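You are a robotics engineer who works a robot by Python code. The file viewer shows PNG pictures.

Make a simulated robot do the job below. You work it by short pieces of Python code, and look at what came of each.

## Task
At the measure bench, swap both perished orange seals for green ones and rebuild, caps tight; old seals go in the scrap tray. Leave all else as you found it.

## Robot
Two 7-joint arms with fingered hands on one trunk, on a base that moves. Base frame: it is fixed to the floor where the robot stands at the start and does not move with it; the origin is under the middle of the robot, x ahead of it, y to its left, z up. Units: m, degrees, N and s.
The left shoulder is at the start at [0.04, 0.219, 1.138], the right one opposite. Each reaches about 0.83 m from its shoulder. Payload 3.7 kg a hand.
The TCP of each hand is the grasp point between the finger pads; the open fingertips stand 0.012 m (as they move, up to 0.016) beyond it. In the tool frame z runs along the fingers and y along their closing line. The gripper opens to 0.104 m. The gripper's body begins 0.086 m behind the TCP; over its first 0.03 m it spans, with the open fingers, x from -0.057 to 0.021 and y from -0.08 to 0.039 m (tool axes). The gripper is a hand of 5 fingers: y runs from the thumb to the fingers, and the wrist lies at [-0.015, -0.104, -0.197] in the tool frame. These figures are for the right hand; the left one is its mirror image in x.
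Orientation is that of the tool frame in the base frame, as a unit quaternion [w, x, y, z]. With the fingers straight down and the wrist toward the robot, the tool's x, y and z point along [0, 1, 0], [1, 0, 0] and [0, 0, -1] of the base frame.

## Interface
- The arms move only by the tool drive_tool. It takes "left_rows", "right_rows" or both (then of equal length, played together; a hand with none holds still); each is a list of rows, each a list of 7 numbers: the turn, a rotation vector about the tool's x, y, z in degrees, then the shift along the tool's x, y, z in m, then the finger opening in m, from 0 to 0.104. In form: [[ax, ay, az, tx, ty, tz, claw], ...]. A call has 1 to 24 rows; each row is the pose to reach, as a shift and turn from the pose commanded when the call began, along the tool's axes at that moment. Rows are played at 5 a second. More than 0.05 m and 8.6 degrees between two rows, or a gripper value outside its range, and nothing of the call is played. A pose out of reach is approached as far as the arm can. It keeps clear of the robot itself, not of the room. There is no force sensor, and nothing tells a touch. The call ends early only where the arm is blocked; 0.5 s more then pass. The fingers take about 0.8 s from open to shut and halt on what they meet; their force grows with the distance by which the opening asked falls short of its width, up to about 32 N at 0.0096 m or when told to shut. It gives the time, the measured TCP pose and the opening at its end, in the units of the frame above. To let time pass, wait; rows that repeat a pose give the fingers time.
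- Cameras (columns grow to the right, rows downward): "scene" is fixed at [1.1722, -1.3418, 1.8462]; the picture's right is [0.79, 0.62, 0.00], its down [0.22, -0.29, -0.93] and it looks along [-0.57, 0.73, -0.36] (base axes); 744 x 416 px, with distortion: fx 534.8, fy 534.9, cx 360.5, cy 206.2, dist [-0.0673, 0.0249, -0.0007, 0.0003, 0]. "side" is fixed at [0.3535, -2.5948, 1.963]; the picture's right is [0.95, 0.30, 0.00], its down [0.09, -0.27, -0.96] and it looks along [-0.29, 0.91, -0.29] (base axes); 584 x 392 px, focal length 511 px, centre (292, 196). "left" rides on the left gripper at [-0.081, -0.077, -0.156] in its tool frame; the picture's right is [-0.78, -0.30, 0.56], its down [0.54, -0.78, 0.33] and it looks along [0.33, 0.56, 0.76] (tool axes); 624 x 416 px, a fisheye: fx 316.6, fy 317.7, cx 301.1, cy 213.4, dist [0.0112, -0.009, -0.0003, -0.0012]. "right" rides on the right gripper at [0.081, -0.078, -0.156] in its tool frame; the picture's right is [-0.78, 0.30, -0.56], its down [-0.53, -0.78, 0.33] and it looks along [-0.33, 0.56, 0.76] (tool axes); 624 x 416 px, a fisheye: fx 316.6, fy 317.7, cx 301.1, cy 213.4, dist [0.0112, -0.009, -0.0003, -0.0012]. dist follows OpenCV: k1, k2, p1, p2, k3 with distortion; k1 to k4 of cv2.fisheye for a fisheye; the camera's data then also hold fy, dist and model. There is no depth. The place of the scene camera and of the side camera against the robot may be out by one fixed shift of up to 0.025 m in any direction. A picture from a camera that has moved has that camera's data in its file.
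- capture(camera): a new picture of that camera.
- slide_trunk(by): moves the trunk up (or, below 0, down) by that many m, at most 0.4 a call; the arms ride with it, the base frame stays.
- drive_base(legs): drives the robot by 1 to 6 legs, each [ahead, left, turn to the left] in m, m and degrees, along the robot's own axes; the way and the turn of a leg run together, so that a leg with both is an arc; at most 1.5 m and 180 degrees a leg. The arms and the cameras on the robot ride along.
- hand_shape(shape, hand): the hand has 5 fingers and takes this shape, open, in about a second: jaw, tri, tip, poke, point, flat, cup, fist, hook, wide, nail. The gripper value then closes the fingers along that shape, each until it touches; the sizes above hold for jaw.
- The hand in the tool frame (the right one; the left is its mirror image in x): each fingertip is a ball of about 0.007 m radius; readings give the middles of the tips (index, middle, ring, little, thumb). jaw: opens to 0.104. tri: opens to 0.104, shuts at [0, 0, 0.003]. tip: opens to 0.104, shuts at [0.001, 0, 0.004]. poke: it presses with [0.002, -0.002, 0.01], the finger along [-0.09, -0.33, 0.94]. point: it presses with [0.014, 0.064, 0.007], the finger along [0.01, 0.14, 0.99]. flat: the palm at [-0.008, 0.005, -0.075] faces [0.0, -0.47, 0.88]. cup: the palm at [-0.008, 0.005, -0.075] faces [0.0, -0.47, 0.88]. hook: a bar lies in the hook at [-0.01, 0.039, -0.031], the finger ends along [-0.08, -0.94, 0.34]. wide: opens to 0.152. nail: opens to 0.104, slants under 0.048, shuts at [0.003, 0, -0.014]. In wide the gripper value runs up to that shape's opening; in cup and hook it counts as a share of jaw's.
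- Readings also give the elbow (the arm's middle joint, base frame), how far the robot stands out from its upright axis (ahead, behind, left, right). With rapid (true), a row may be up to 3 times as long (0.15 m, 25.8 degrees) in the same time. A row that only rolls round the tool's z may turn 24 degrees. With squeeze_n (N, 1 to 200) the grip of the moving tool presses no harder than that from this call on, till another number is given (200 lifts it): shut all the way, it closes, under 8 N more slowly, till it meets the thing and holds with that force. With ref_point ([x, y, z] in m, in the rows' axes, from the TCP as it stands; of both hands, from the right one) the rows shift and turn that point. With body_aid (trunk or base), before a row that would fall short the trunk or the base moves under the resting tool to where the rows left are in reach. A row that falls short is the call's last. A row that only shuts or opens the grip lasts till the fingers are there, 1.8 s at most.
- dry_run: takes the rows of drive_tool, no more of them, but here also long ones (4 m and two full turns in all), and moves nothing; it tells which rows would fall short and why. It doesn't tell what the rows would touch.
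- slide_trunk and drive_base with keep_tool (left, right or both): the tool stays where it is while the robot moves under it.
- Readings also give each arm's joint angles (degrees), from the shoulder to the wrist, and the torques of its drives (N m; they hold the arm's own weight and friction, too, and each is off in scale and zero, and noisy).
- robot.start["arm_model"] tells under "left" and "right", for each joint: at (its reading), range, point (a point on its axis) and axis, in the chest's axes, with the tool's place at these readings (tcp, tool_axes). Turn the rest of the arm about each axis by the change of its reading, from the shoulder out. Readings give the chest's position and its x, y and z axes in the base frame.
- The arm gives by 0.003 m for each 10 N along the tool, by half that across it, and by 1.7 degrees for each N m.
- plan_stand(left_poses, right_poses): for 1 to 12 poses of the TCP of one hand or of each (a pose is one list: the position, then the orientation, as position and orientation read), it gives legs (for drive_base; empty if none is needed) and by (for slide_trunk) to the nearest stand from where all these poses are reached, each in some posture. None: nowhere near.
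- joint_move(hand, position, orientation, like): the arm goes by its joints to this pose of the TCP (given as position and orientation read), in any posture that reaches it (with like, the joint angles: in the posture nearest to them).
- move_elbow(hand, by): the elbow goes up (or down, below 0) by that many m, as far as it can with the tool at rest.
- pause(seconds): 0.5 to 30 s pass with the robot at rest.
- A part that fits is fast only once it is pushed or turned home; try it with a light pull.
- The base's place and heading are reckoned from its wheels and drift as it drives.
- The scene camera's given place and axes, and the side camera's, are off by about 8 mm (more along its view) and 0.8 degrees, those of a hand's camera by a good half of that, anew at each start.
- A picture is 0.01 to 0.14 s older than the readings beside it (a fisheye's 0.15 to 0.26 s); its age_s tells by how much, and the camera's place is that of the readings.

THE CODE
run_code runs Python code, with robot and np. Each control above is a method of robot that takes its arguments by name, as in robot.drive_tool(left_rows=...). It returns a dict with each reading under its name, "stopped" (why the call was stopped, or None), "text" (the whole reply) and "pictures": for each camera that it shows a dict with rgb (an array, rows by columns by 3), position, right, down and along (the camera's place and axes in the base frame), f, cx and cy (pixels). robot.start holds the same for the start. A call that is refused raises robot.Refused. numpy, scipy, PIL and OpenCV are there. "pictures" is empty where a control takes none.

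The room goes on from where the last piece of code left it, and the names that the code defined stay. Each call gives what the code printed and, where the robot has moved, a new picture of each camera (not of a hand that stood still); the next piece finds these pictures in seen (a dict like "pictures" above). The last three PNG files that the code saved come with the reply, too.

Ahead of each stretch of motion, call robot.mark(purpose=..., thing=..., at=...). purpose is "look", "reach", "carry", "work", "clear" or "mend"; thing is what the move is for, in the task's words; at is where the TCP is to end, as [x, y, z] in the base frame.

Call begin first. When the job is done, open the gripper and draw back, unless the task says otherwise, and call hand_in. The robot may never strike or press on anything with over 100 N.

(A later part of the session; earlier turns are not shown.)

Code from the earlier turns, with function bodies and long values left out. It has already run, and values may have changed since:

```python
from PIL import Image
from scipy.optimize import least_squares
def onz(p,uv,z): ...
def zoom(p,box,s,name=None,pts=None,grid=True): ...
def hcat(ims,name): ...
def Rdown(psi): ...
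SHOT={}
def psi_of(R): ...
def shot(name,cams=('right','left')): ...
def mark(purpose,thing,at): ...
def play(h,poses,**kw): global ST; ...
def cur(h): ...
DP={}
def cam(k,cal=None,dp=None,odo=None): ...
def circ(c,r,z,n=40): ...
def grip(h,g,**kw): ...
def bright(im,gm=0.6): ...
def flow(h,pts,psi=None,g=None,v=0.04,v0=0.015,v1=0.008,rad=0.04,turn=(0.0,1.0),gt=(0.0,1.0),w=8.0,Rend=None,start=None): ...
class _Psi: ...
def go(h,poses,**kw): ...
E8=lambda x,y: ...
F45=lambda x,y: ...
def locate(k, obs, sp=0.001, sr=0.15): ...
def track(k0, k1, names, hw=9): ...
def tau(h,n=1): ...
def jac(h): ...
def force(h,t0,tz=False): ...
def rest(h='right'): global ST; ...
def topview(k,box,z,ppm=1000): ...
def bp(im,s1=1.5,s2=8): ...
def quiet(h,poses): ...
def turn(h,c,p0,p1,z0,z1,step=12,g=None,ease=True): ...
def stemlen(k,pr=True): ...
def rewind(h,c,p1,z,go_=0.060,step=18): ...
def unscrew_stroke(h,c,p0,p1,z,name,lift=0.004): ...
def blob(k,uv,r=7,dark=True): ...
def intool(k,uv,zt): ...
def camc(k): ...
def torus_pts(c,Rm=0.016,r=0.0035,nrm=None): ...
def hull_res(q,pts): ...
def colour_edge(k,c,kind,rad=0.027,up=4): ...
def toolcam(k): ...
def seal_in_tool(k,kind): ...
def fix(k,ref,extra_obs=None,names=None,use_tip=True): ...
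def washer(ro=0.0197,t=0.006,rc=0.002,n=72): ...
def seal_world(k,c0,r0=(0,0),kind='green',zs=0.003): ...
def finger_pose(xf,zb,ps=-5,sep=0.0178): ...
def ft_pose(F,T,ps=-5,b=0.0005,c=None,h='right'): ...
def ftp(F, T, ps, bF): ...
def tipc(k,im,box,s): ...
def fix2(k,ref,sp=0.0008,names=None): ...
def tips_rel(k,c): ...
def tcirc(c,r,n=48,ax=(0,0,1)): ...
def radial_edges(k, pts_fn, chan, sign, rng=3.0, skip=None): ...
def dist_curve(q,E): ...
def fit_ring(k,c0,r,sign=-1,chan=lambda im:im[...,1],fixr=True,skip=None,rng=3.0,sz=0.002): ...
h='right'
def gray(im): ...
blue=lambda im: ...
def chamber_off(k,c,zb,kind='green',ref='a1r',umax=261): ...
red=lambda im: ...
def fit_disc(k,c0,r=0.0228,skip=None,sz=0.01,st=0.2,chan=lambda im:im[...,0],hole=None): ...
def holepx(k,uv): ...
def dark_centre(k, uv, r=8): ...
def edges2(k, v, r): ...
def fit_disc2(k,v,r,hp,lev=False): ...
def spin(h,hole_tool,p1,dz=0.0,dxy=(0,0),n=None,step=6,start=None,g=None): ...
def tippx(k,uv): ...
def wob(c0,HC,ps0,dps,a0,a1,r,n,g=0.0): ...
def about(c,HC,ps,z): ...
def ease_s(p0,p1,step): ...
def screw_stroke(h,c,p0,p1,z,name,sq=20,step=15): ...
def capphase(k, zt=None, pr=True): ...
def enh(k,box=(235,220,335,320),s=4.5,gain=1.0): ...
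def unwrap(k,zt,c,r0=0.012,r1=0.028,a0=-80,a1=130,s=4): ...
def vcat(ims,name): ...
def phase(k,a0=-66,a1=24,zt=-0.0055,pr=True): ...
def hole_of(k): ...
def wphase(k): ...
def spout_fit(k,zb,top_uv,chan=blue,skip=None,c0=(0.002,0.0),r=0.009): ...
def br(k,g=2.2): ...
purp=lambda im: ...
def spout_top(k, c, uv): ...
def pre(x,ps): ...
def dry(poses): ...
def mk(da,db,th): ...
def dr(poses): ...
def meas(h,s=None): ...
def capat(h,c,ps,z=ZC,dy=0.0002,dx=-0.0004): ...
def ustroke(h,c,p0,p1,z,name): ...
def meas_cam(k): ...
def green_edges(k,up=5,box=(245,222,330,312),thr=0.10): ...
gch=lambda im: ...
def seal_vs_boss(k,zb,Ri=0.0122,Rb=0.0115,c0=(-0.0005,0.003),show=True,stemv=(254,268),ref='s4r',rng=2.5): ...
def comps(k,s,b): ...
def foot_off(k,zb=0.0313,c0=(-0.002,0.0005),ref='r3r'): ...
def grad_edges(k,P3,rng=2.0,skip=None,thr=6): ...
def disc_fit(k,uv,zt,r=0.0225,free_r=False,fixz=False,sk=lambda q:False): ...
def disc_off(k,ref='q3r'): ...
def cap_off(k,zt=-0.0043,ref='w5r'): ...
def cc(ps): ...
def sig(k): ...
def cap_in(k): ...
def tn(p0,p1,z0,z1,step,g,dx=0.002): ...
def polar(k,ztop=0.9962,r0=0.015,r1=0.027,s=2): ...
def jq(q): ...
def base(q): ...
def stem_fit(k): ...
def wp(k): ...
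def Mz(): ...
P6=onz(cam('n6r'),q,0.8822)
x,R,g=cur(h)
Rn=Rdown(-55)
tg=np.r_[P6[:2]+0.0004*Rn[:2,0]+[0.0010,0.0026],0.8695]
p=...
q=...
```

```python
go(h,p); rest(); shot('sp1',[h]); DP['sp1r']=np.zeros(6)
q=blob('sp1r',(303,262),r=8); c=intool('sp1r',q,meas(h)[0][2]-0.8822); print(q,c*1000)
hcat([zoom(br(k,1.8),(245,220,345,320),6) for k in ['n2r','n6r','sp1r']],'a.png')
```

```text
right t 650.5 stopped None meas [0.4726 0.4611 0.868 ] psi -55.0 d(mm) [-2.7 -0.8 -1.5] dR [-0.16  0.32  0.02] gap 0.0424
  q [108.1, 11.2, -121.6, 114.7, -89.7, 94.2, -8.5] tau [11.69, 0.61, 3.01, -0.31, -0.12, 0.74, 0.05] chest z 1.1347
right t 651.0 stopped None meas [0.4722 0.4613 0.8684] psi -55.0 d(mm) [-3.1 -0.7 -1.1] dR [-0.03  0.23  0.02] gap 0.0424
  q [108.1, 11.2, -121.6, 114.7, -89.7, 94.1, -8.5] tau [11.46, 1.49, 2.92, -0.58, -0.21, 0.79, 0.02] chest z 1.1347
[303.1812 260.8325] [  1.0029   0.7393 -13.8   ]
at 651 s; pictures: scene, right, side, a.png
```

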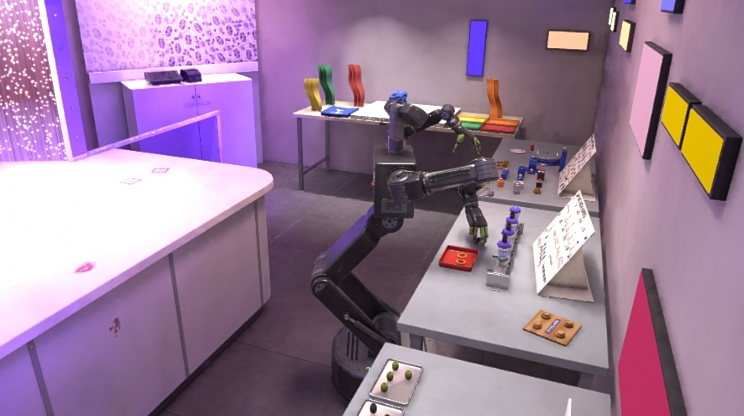

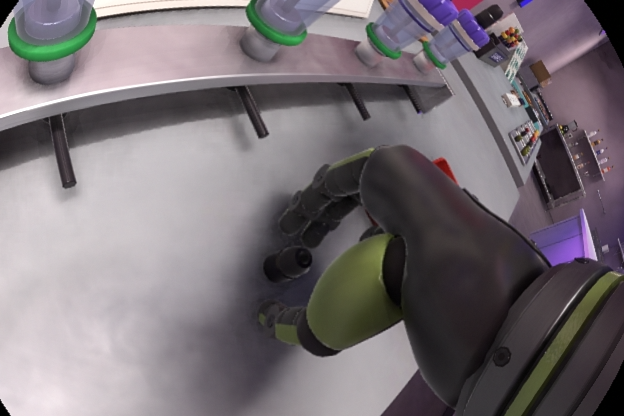

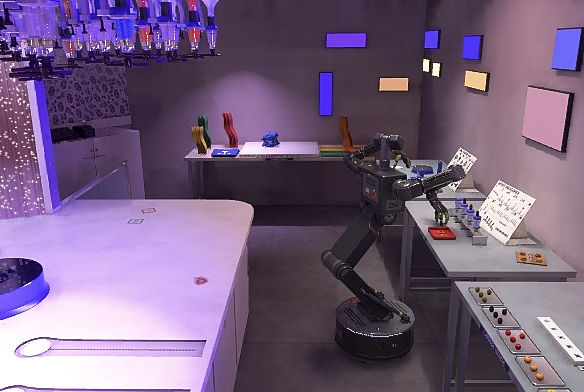

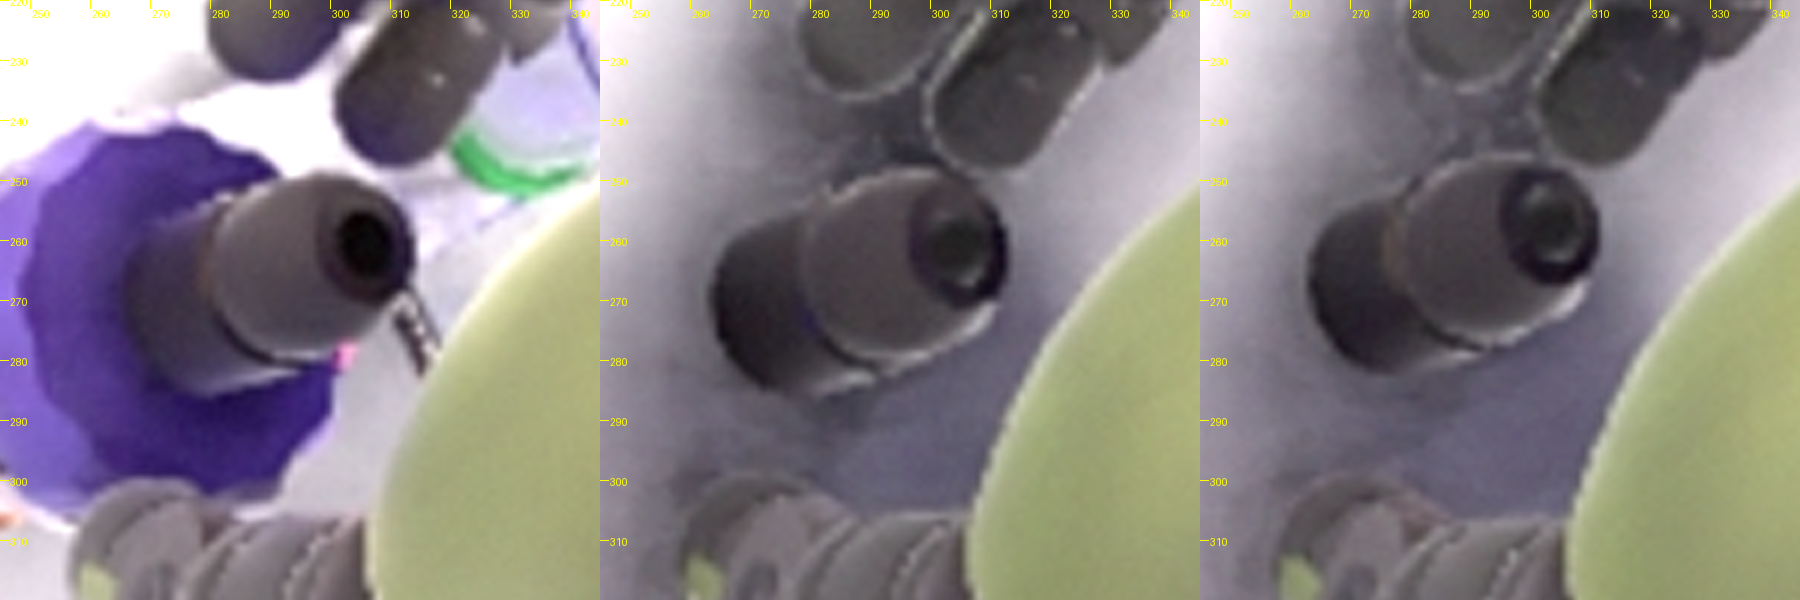

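```python
c=intool('sp1r',np.array([303.3,257.3]),meas(h)[0][2]-0.8822); print(c*1000)
x,R,g=cur(h); d=R[:,0]*(c[0]+0.0003)+R[:,1]*(c[1]-0.0003); print(d*1000)
xn=x+[0.75*d[0],0.9*d[1],0.0008]
play(h,[((x+xn)/2,R,0.038),(xn,R,0.032),(xn,R,0.032)]); shot('sp2',[h]); DP['sp2r']=np.zeros(6)
hcat([zoom(br(k,1.8),(245,220,345,320),6) for k in ['n3r','sp1r','sp2r']],'a.png')
```

```text
[  1.6468   2.6753 -13.8   ]
[ 2.9572 -0.829   0.    ]
right t 652.0 stopped None meas [0.4748 0.4602 0.8706] psi -55.0 d(mm) [-2.8 -0.9  0.3] dR [-0.03  0.23  0.02] gap 0.0327
  q [108.3, 11.6, -121.7, 114.5, -89.8, 94.1, -9.2] tau [11.19, 1.11, 2.9, -0.55, -0.27, 0.76, 0.05] chest z 1.1347
at 652 s; pictures: scene, right, side, a.png
```

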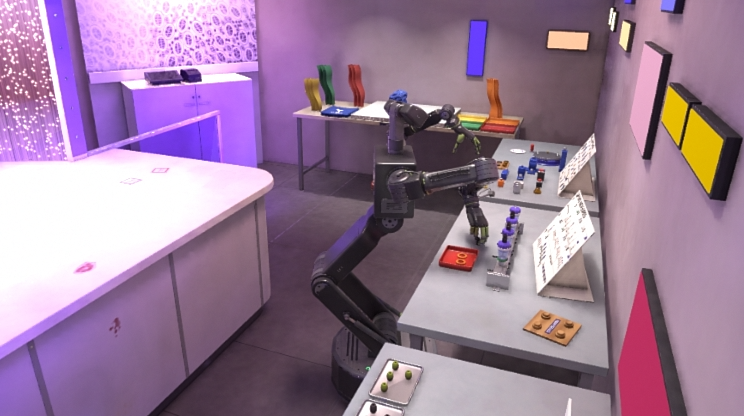

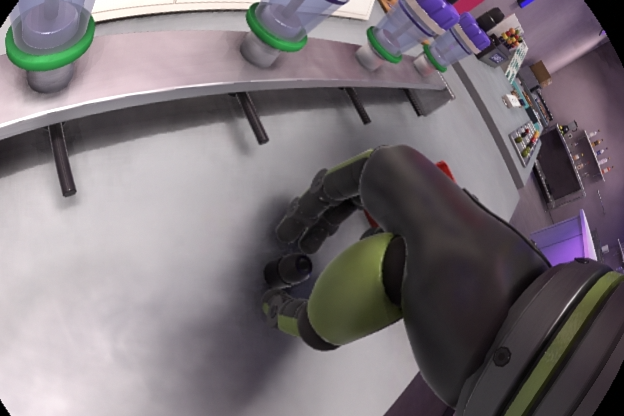

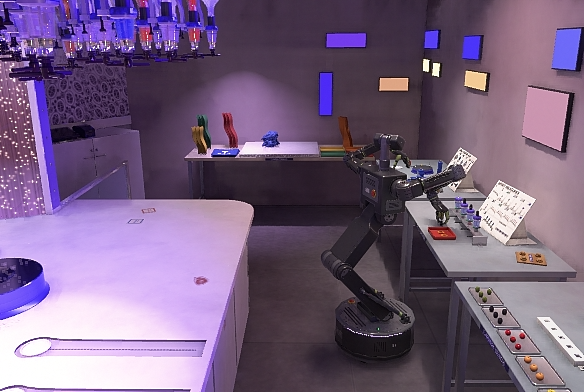

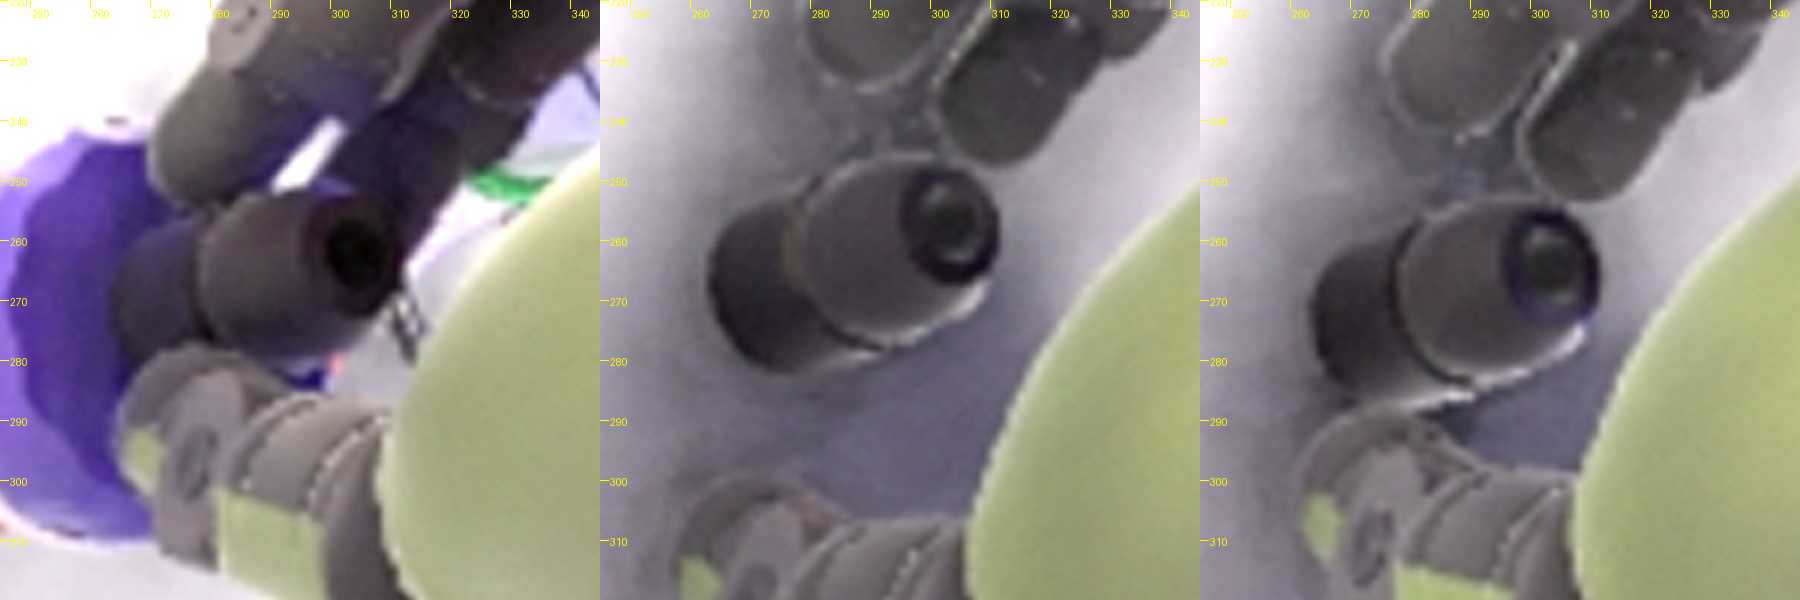

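```python
print(intool('sp2r',np.array([303.4,264.3]),meas(h)[0][2]-0.8822)*1000)
grip(h,0.0,squeeze_n=11); shot('sp3',[h]); DP['sp3r']=np.zeros(6)
hcat([zoom(br(k,1.8),(245,220,345,320),6) for k in ['n5r','sp2r','sp3r']],'a.png')
```

```text
[ -0.9827   0.1276 -11.6   ]
right t 653.7 stopped None meas [0.4746 0.4602 0.8705] psi -55.0 d(mm) [-2.9 -1.   0.2] dR [-0.03  0.23  0.02] gap 0.0099
  q [108.3, 11.6, -121.7, 114.5, -89.8, 94.1, -9.1] tau [11.21, 0.92, 3.0, -0.62, -0.25, 0.77, 0.03] chest z 1.1347
  tips [[0.0088, 0.0097, 0.0038], [-0.0091, 0.0137, 0.0043], [-0.0001, -0.0125, 0.0033]]
at 654 s; pictures: scene, right, side, a.png
```

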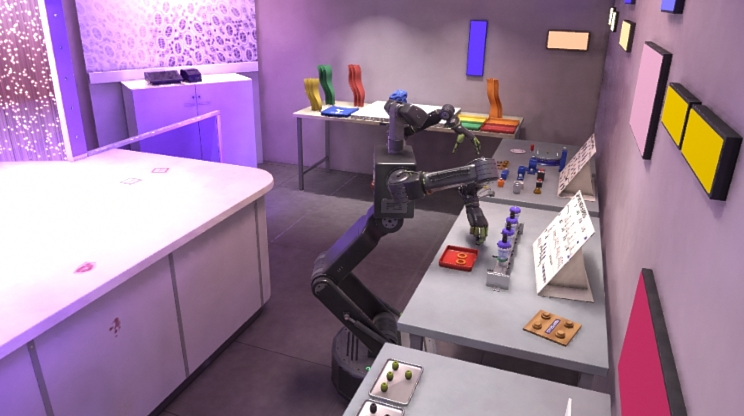

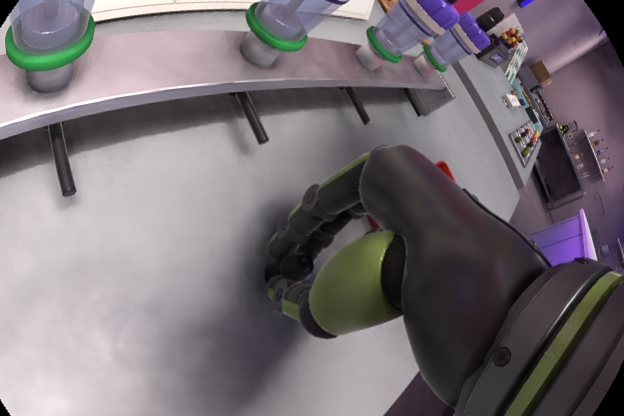

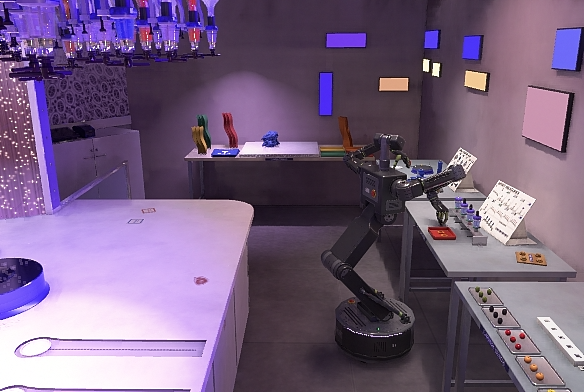

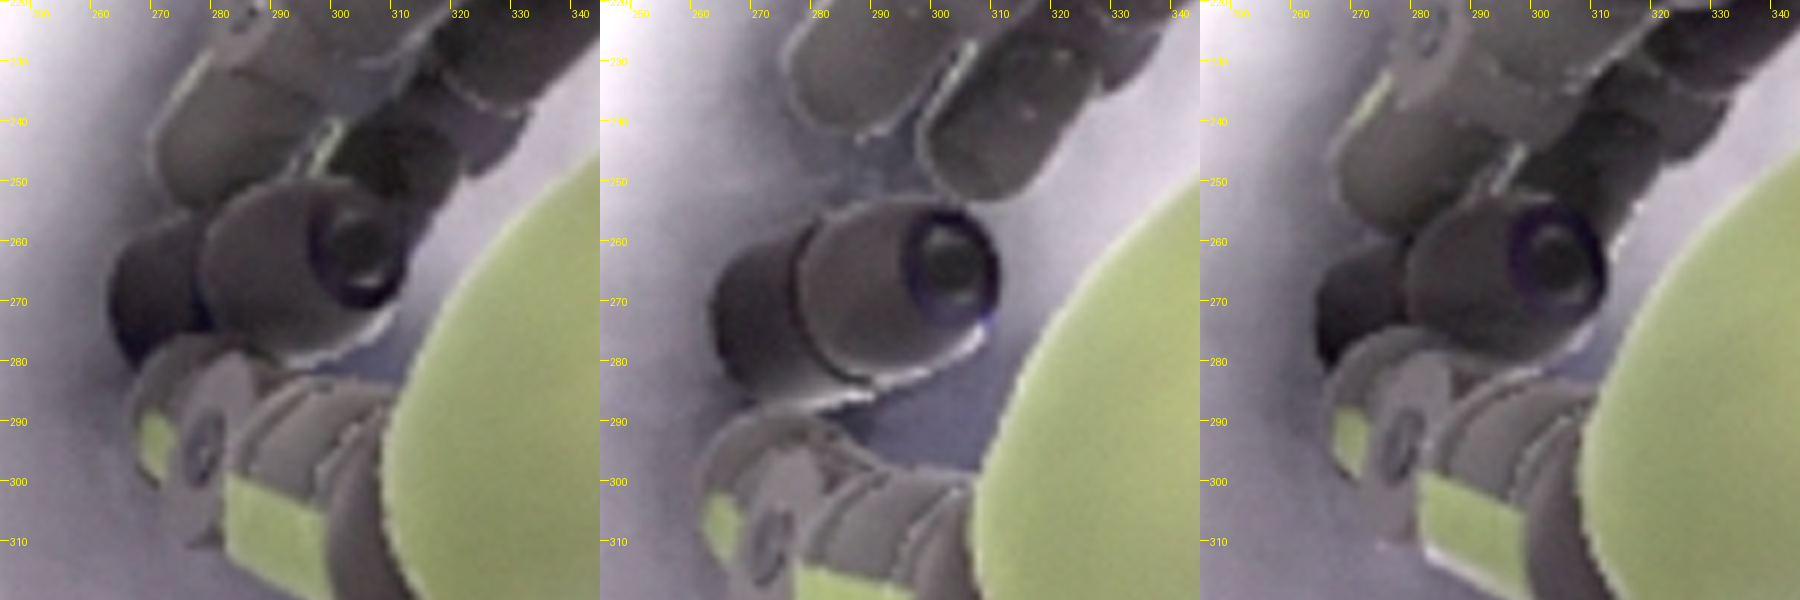

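```python
mark('mend','spout of measure 1: centre the grip',[0.473,0.459,0.870])
x,R,g=cur(h); xn=x-R[:,0]*0.0017+R[:,1]*0.0004
play(h,[(x,R,0.028),(xn,R,0.028),(xn,R,0.028)]); shot('sp4',[h]); DP['sp4r']=np.zeros(6)
hcat([zoom(br(k,1.8),(245,220,345,320),6) for k in ['n3r','sp3r','sp4r']],'a.png')
```

```text
right t 655.3 stopped None meas [0.4736 0.46   0.8712] psi -55.0 d(mm) [-2.8  0.1  0.9] dR [-0.03  0.23  0.02] gap 0.0276
  q [108.5, 11.7, -121.6, 114.8, -89.6, 94.2, -9.0] tau [11.25, 1.66, 2.96, -0.61, -0.23, 0.79, 0.02] chest z 1.1347
at 655 s; pictures: scene, right, side, a.png
```

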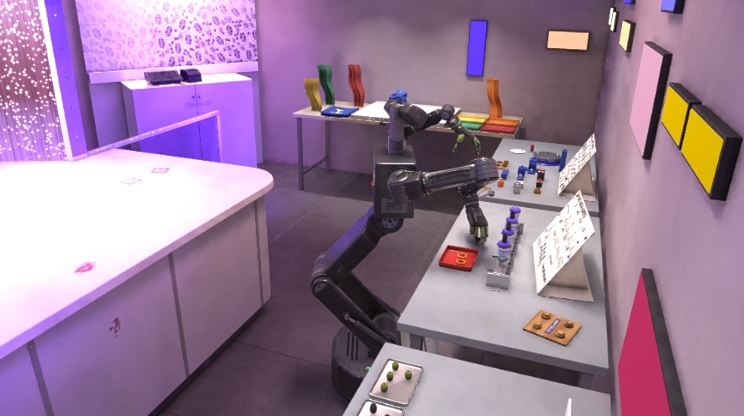

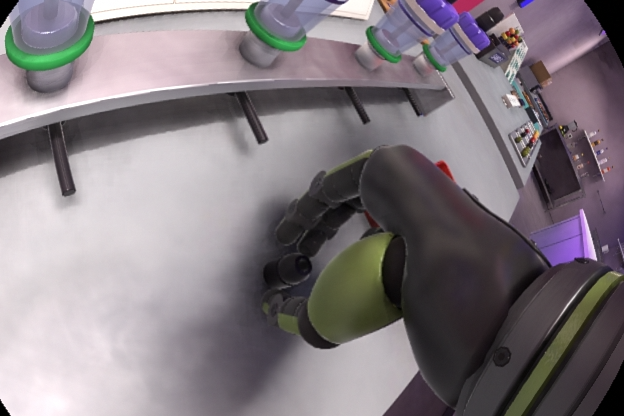

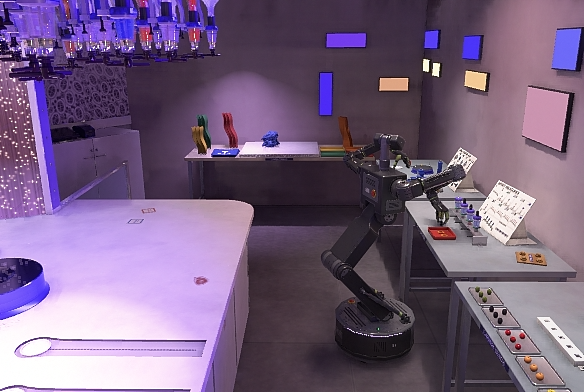

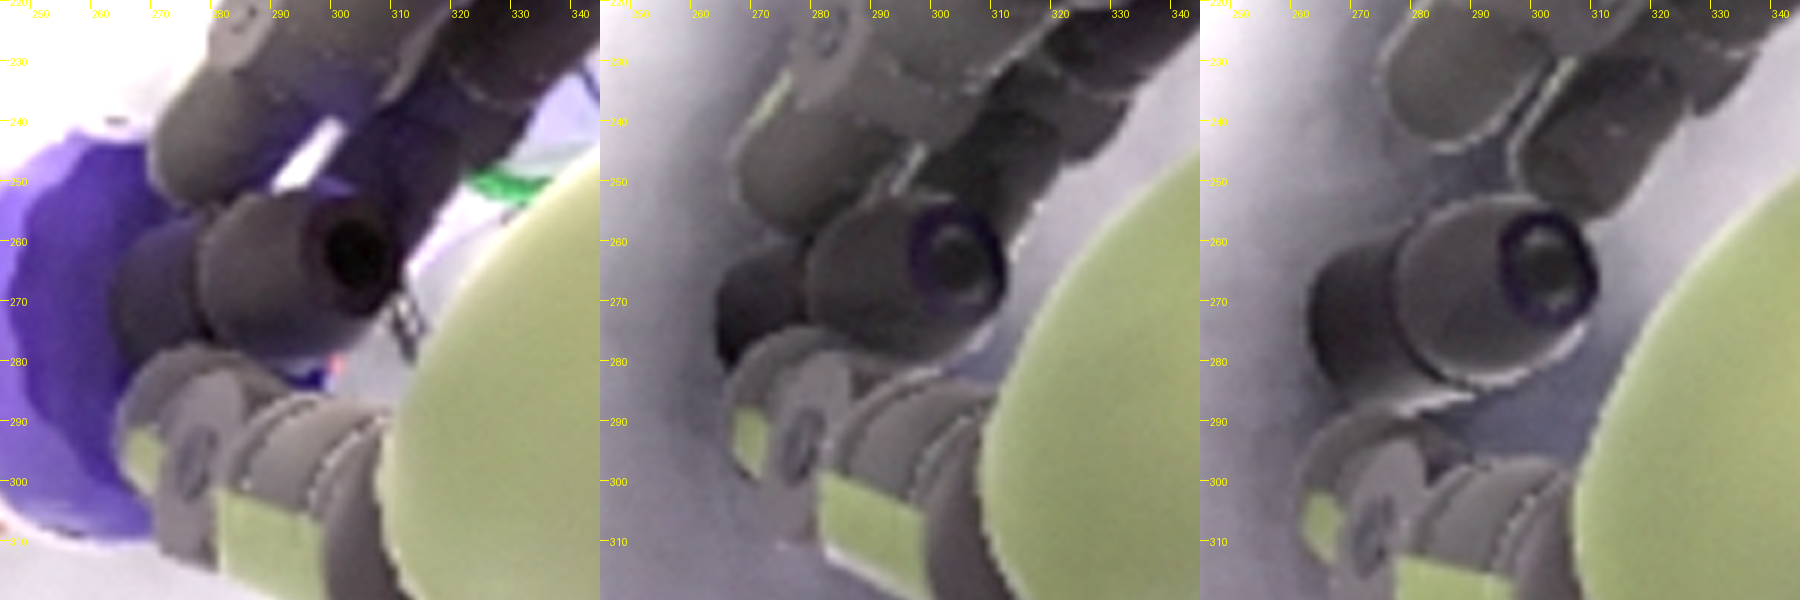

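```python
x,R,g=cur(h); xn=x-R[:,0]*0.0014-R[:,1]*0.0001+[0,0,-0.0005]
play(h,[(xn,R,0.028),(xn,R,0.028)]); shot('sp5',[h]); DP['sp5r']=np.zeros(6)
q=dark_centre('sp5r',(302,263),r=6); print(q,intool('sp5r',q[0],meas(h)[0][2]-0.8822)*1000)
hcat([zoom(br(k,1.8),(245,220,345,320),6) for k in ['n3r','sp4r','sp5r']],'a.png')
```

```text
right t 655.8 stopped None meas [0.4744 0.4588 0.871 ] psi -55.0 d(mm) [-0.8 -0.4  1.2] dR [-0.03  0.23  0.02] gap 0.0276
  q [108.4, 11.8, -121.7, 115.1, -89.8, 94.2, -8.7] tau [10.83, 1.61, 2.76, -0.42, -0.38, 0.7, 0.06] chest z 1.1347
(array([300.5135, 264.0498]), (8.7, 9.0)) [  0.5796  -0.4746 -11.2   ]
at 656 s; pictures: scene, side, a.png
```

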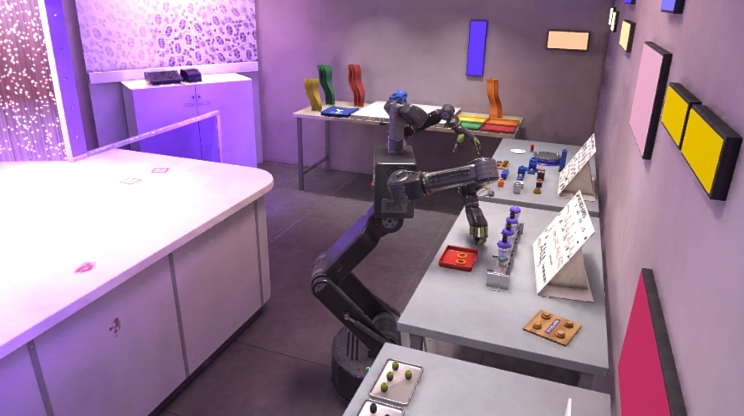

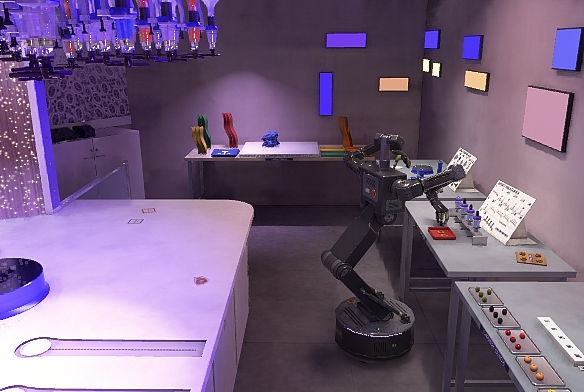

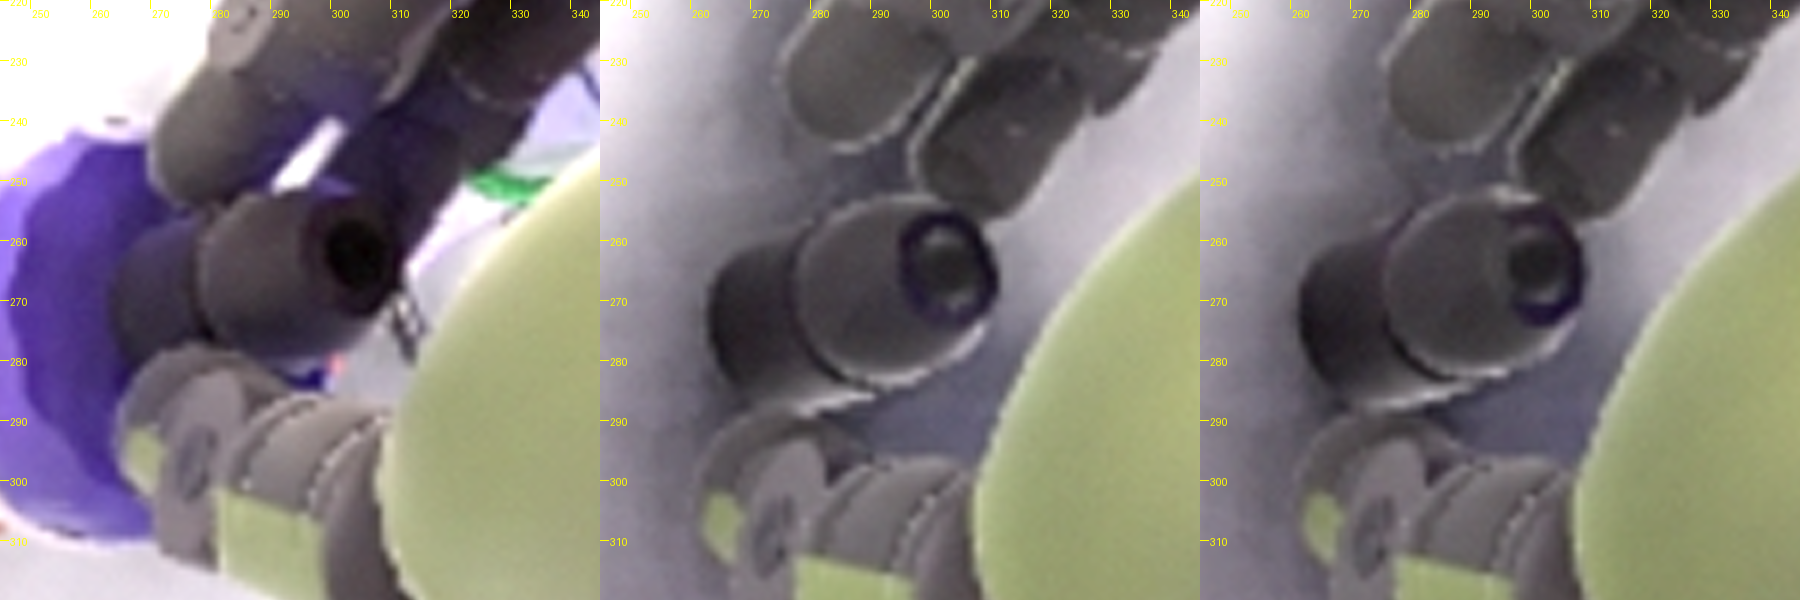

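```python
grip(h,0.0,squeeze_n=11); shot('sp6',[h]); DP['sp6r']=np.zeros(6)
def tipc(k):
    T=SHOT[k]['tips'][[0,1,4],:2]; s=least_squares(lambda v:np.linalg.norm(T-v[:2],axis=1)-v[2],[0,0,0.014],x_scale=0.001); return (s.x*1000).round(1)
print(tipc('sp6r'),tipc('sp3r'),tipc('n3r'),tipc('n5r'),tipc('m2r'),tipc('m3r'))
hcat([zoom(br(k,1.8),(245,220,345,320),6) for k in ['n5r','sp5r','sp6r']],'a.png')
```

```text
right t 656.9 stopped None meas [0.4741 0.4587 0.8711] psi -55.0 d(mm) [-1.  -0.5  1.3] dR [-0.03  0.23  0.02] gap 0.0101
  q [108.4, 11.8, -121.7, 115.2, -89.8, 94.2, -8.7] tau [10.79, 1.16, 2.97, -0.59, -0.28, 0.7, 0.02] chest z 1.1347
  tips [[0.0095, 0.0097, 0.0039], [-0.0097, 0.009, 0.0049], [0.0004, -0.0167, 0.003]]
[ 0.3 -1.9 14.8] [-2.5  1.3 14. ] [-1.7  1.1 14. ] [ 0.1  1.3 14.1] [ 0.5  0.9 13.5] [ 2.4  0.8 14.2]
at 657 s; pictures: scene, right, side, a.png
```

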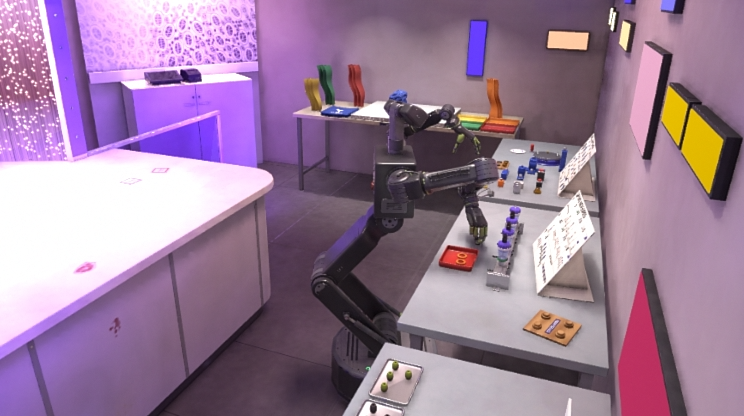

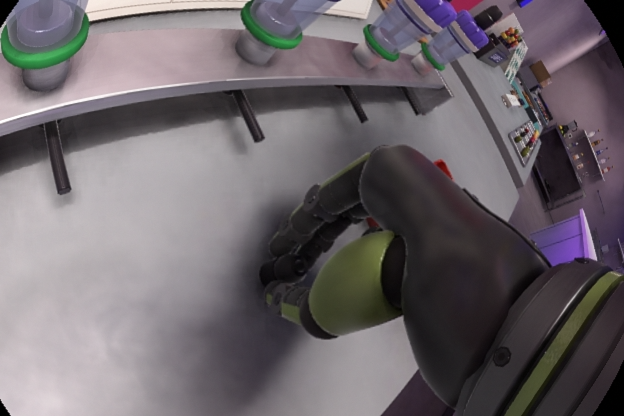

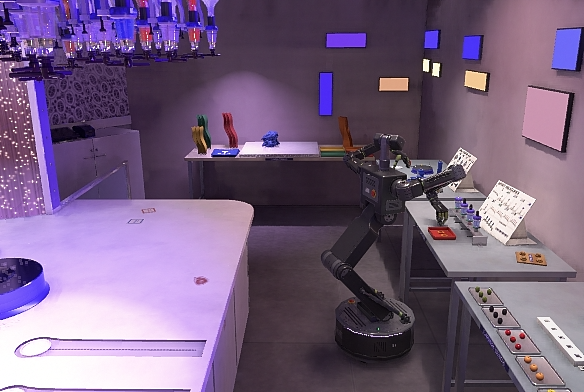

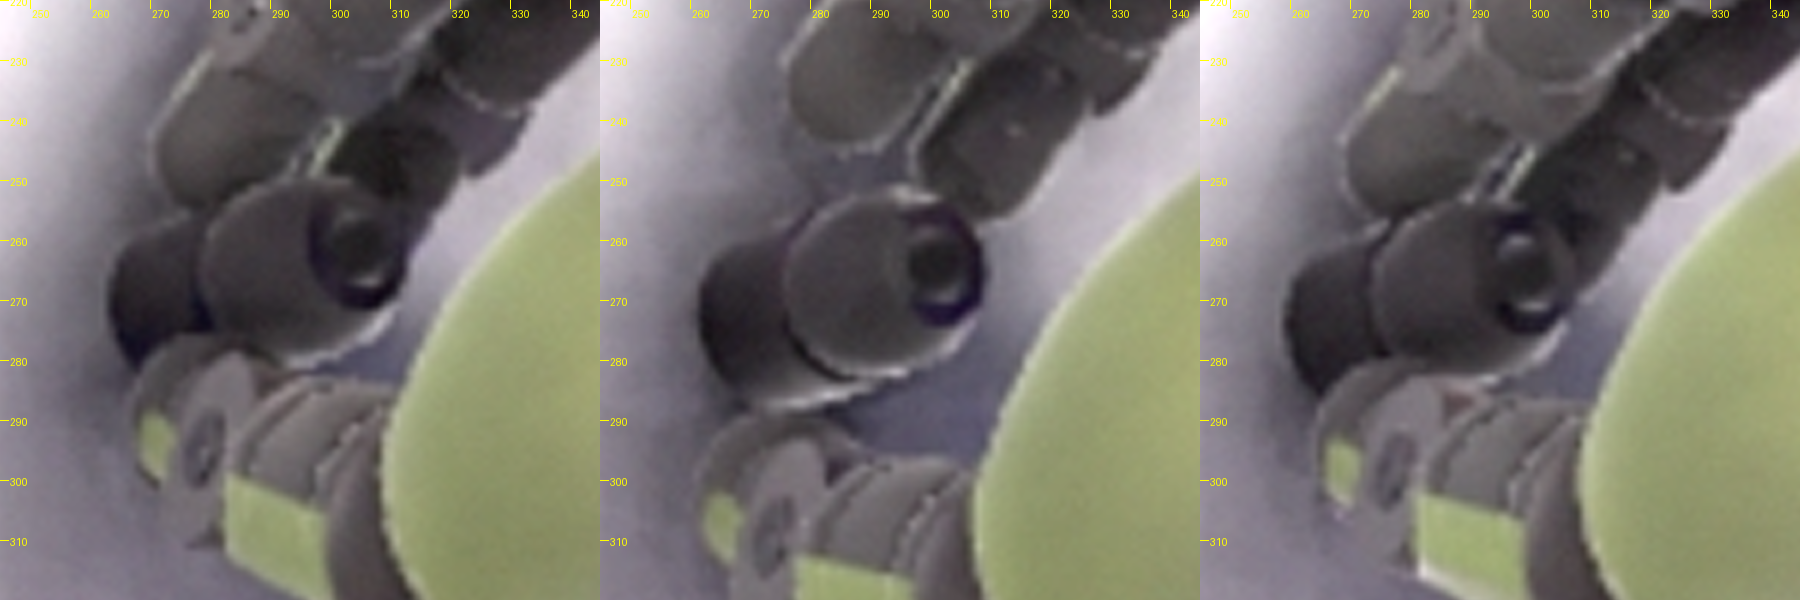

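```python
mark('carry','spout onto measure 1',[0.605,0.556,1.017])
x,R,g=cur(h); c=np.array([0.6050,0.5561])-(R[:,0]*0.0012+R[:,1]*-0.0016)[:2]+[0.0,0.0014]
tg=np.r_[c,1.036]; print(tg)
p=flow(h,[[x[0],x[1],0.96],[0.515,0.525,1.064],[tg[0],tg[1],1.064],tg],psi=-55,rad=0.02,v=0.04,v0=0.004,v1=0.004)
print(len(p),quiet(h,p))
go(h,p); rest(); shot('sp7',[h]); t0=tau(h); fix2('sp7r','x6r'); print(tipc('sp7r'))
hcat([zoom(br(k,1.8),(235,225,325,310),7) for k in ['sp6r','sp7r']],'a.png')
```

```text
[0.6049 0.5555 1.036 ]
14 True
right t 660.4 stopped None meas [0.6051 0.5556 1.0352] psi -55.0 d(mm) [ 0.2  0.1 -0.8] dR [-0.16  0.32  0.02] gap 0.0
  q [119.6, 0.4, -117.5, 69.6, -79.5, 103.1, -49.2] tau [13.07, 3.5, 2.47, -2.22, -0.9, 0.49, 0.04] chest z 1.1336
right t 660.9 stopped None meas [0.6051 0.5555 1.0353] psi -55.0 d(mm) [ 0.2  0.  -0.7] dR [-0.16  0.32  0.02] gap 0.0
  q [119.6, 0.4, -117.5, 69.6, -79.5, 103.1, -49.2] tau [13.46, 3.31, 2.57, -2.36, -0.89, 0.53, 0.04] chest z 1.1336
sp7r 12 true [0.6053 0.5557 1.0351] true-cmd [ 0.3  0.2 -0.9]
[-0.7  3.6  7.7]
at 661 s; pictures: scene, right, side, a.png
```

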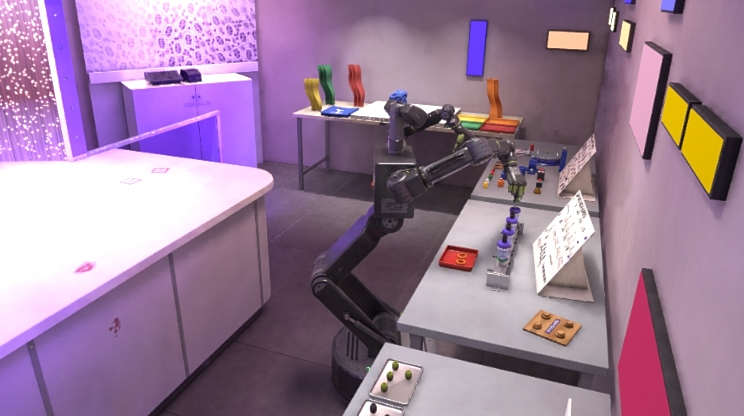

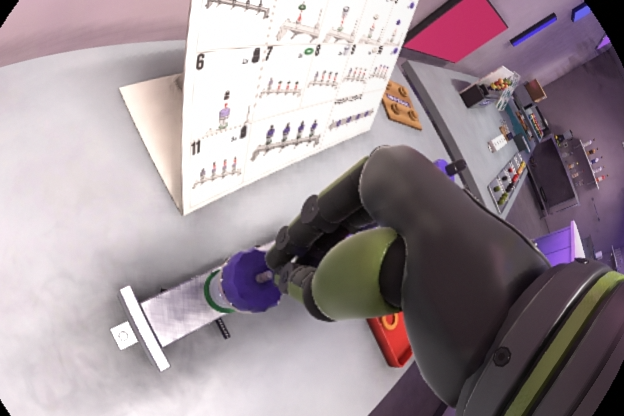

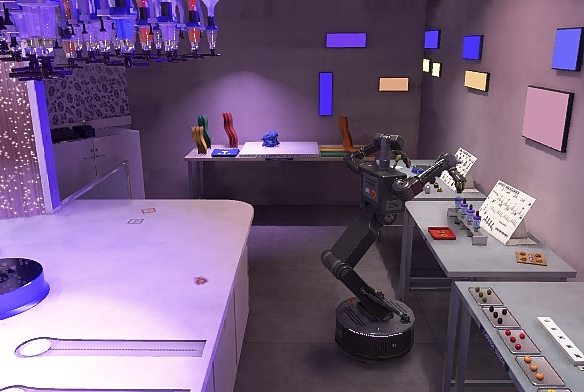

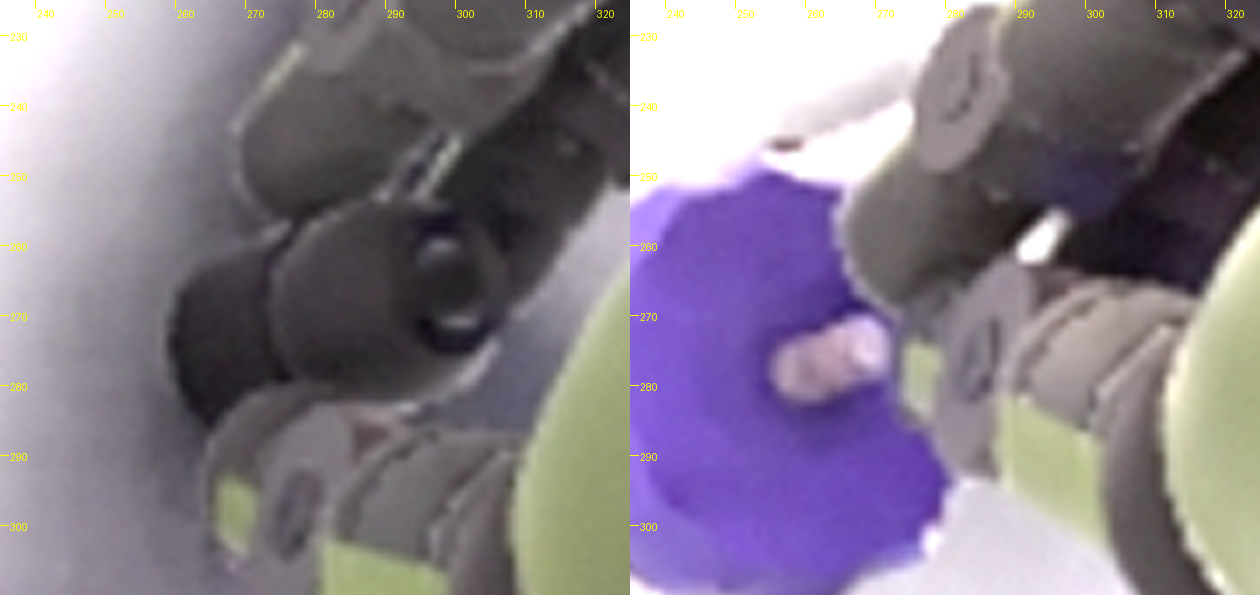

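```python
shot('f_',['left']) if False else None
sc=robot.capture(camera='scene')['pictures']['scene']; sd=robot.capture(camera='side')['pictures']['side']; lf=robot.capture(camera='left')['pictures']['left']
a=Image.fromarray(sc['rgb']).crop((380,150,640,416)).resize((1040,1064),Image.BICUBIC); b=Image.fromarray(sd['rgb']).crop((380,160,560,300)).resize((900,700),Image.BICUBIC)
hcat([a,b],'a.png'); Image.fromarray(lf['rgb']).resize((1248,832),Image.BICUBIC).save('b.png'); Image.fromarray(SHOT['sp7r']['rgb']).resize((1248,832),Image.BICUBIC).save('c.png')
```

```text
at 661 s; pictures: a.png, b.png, c.png
```

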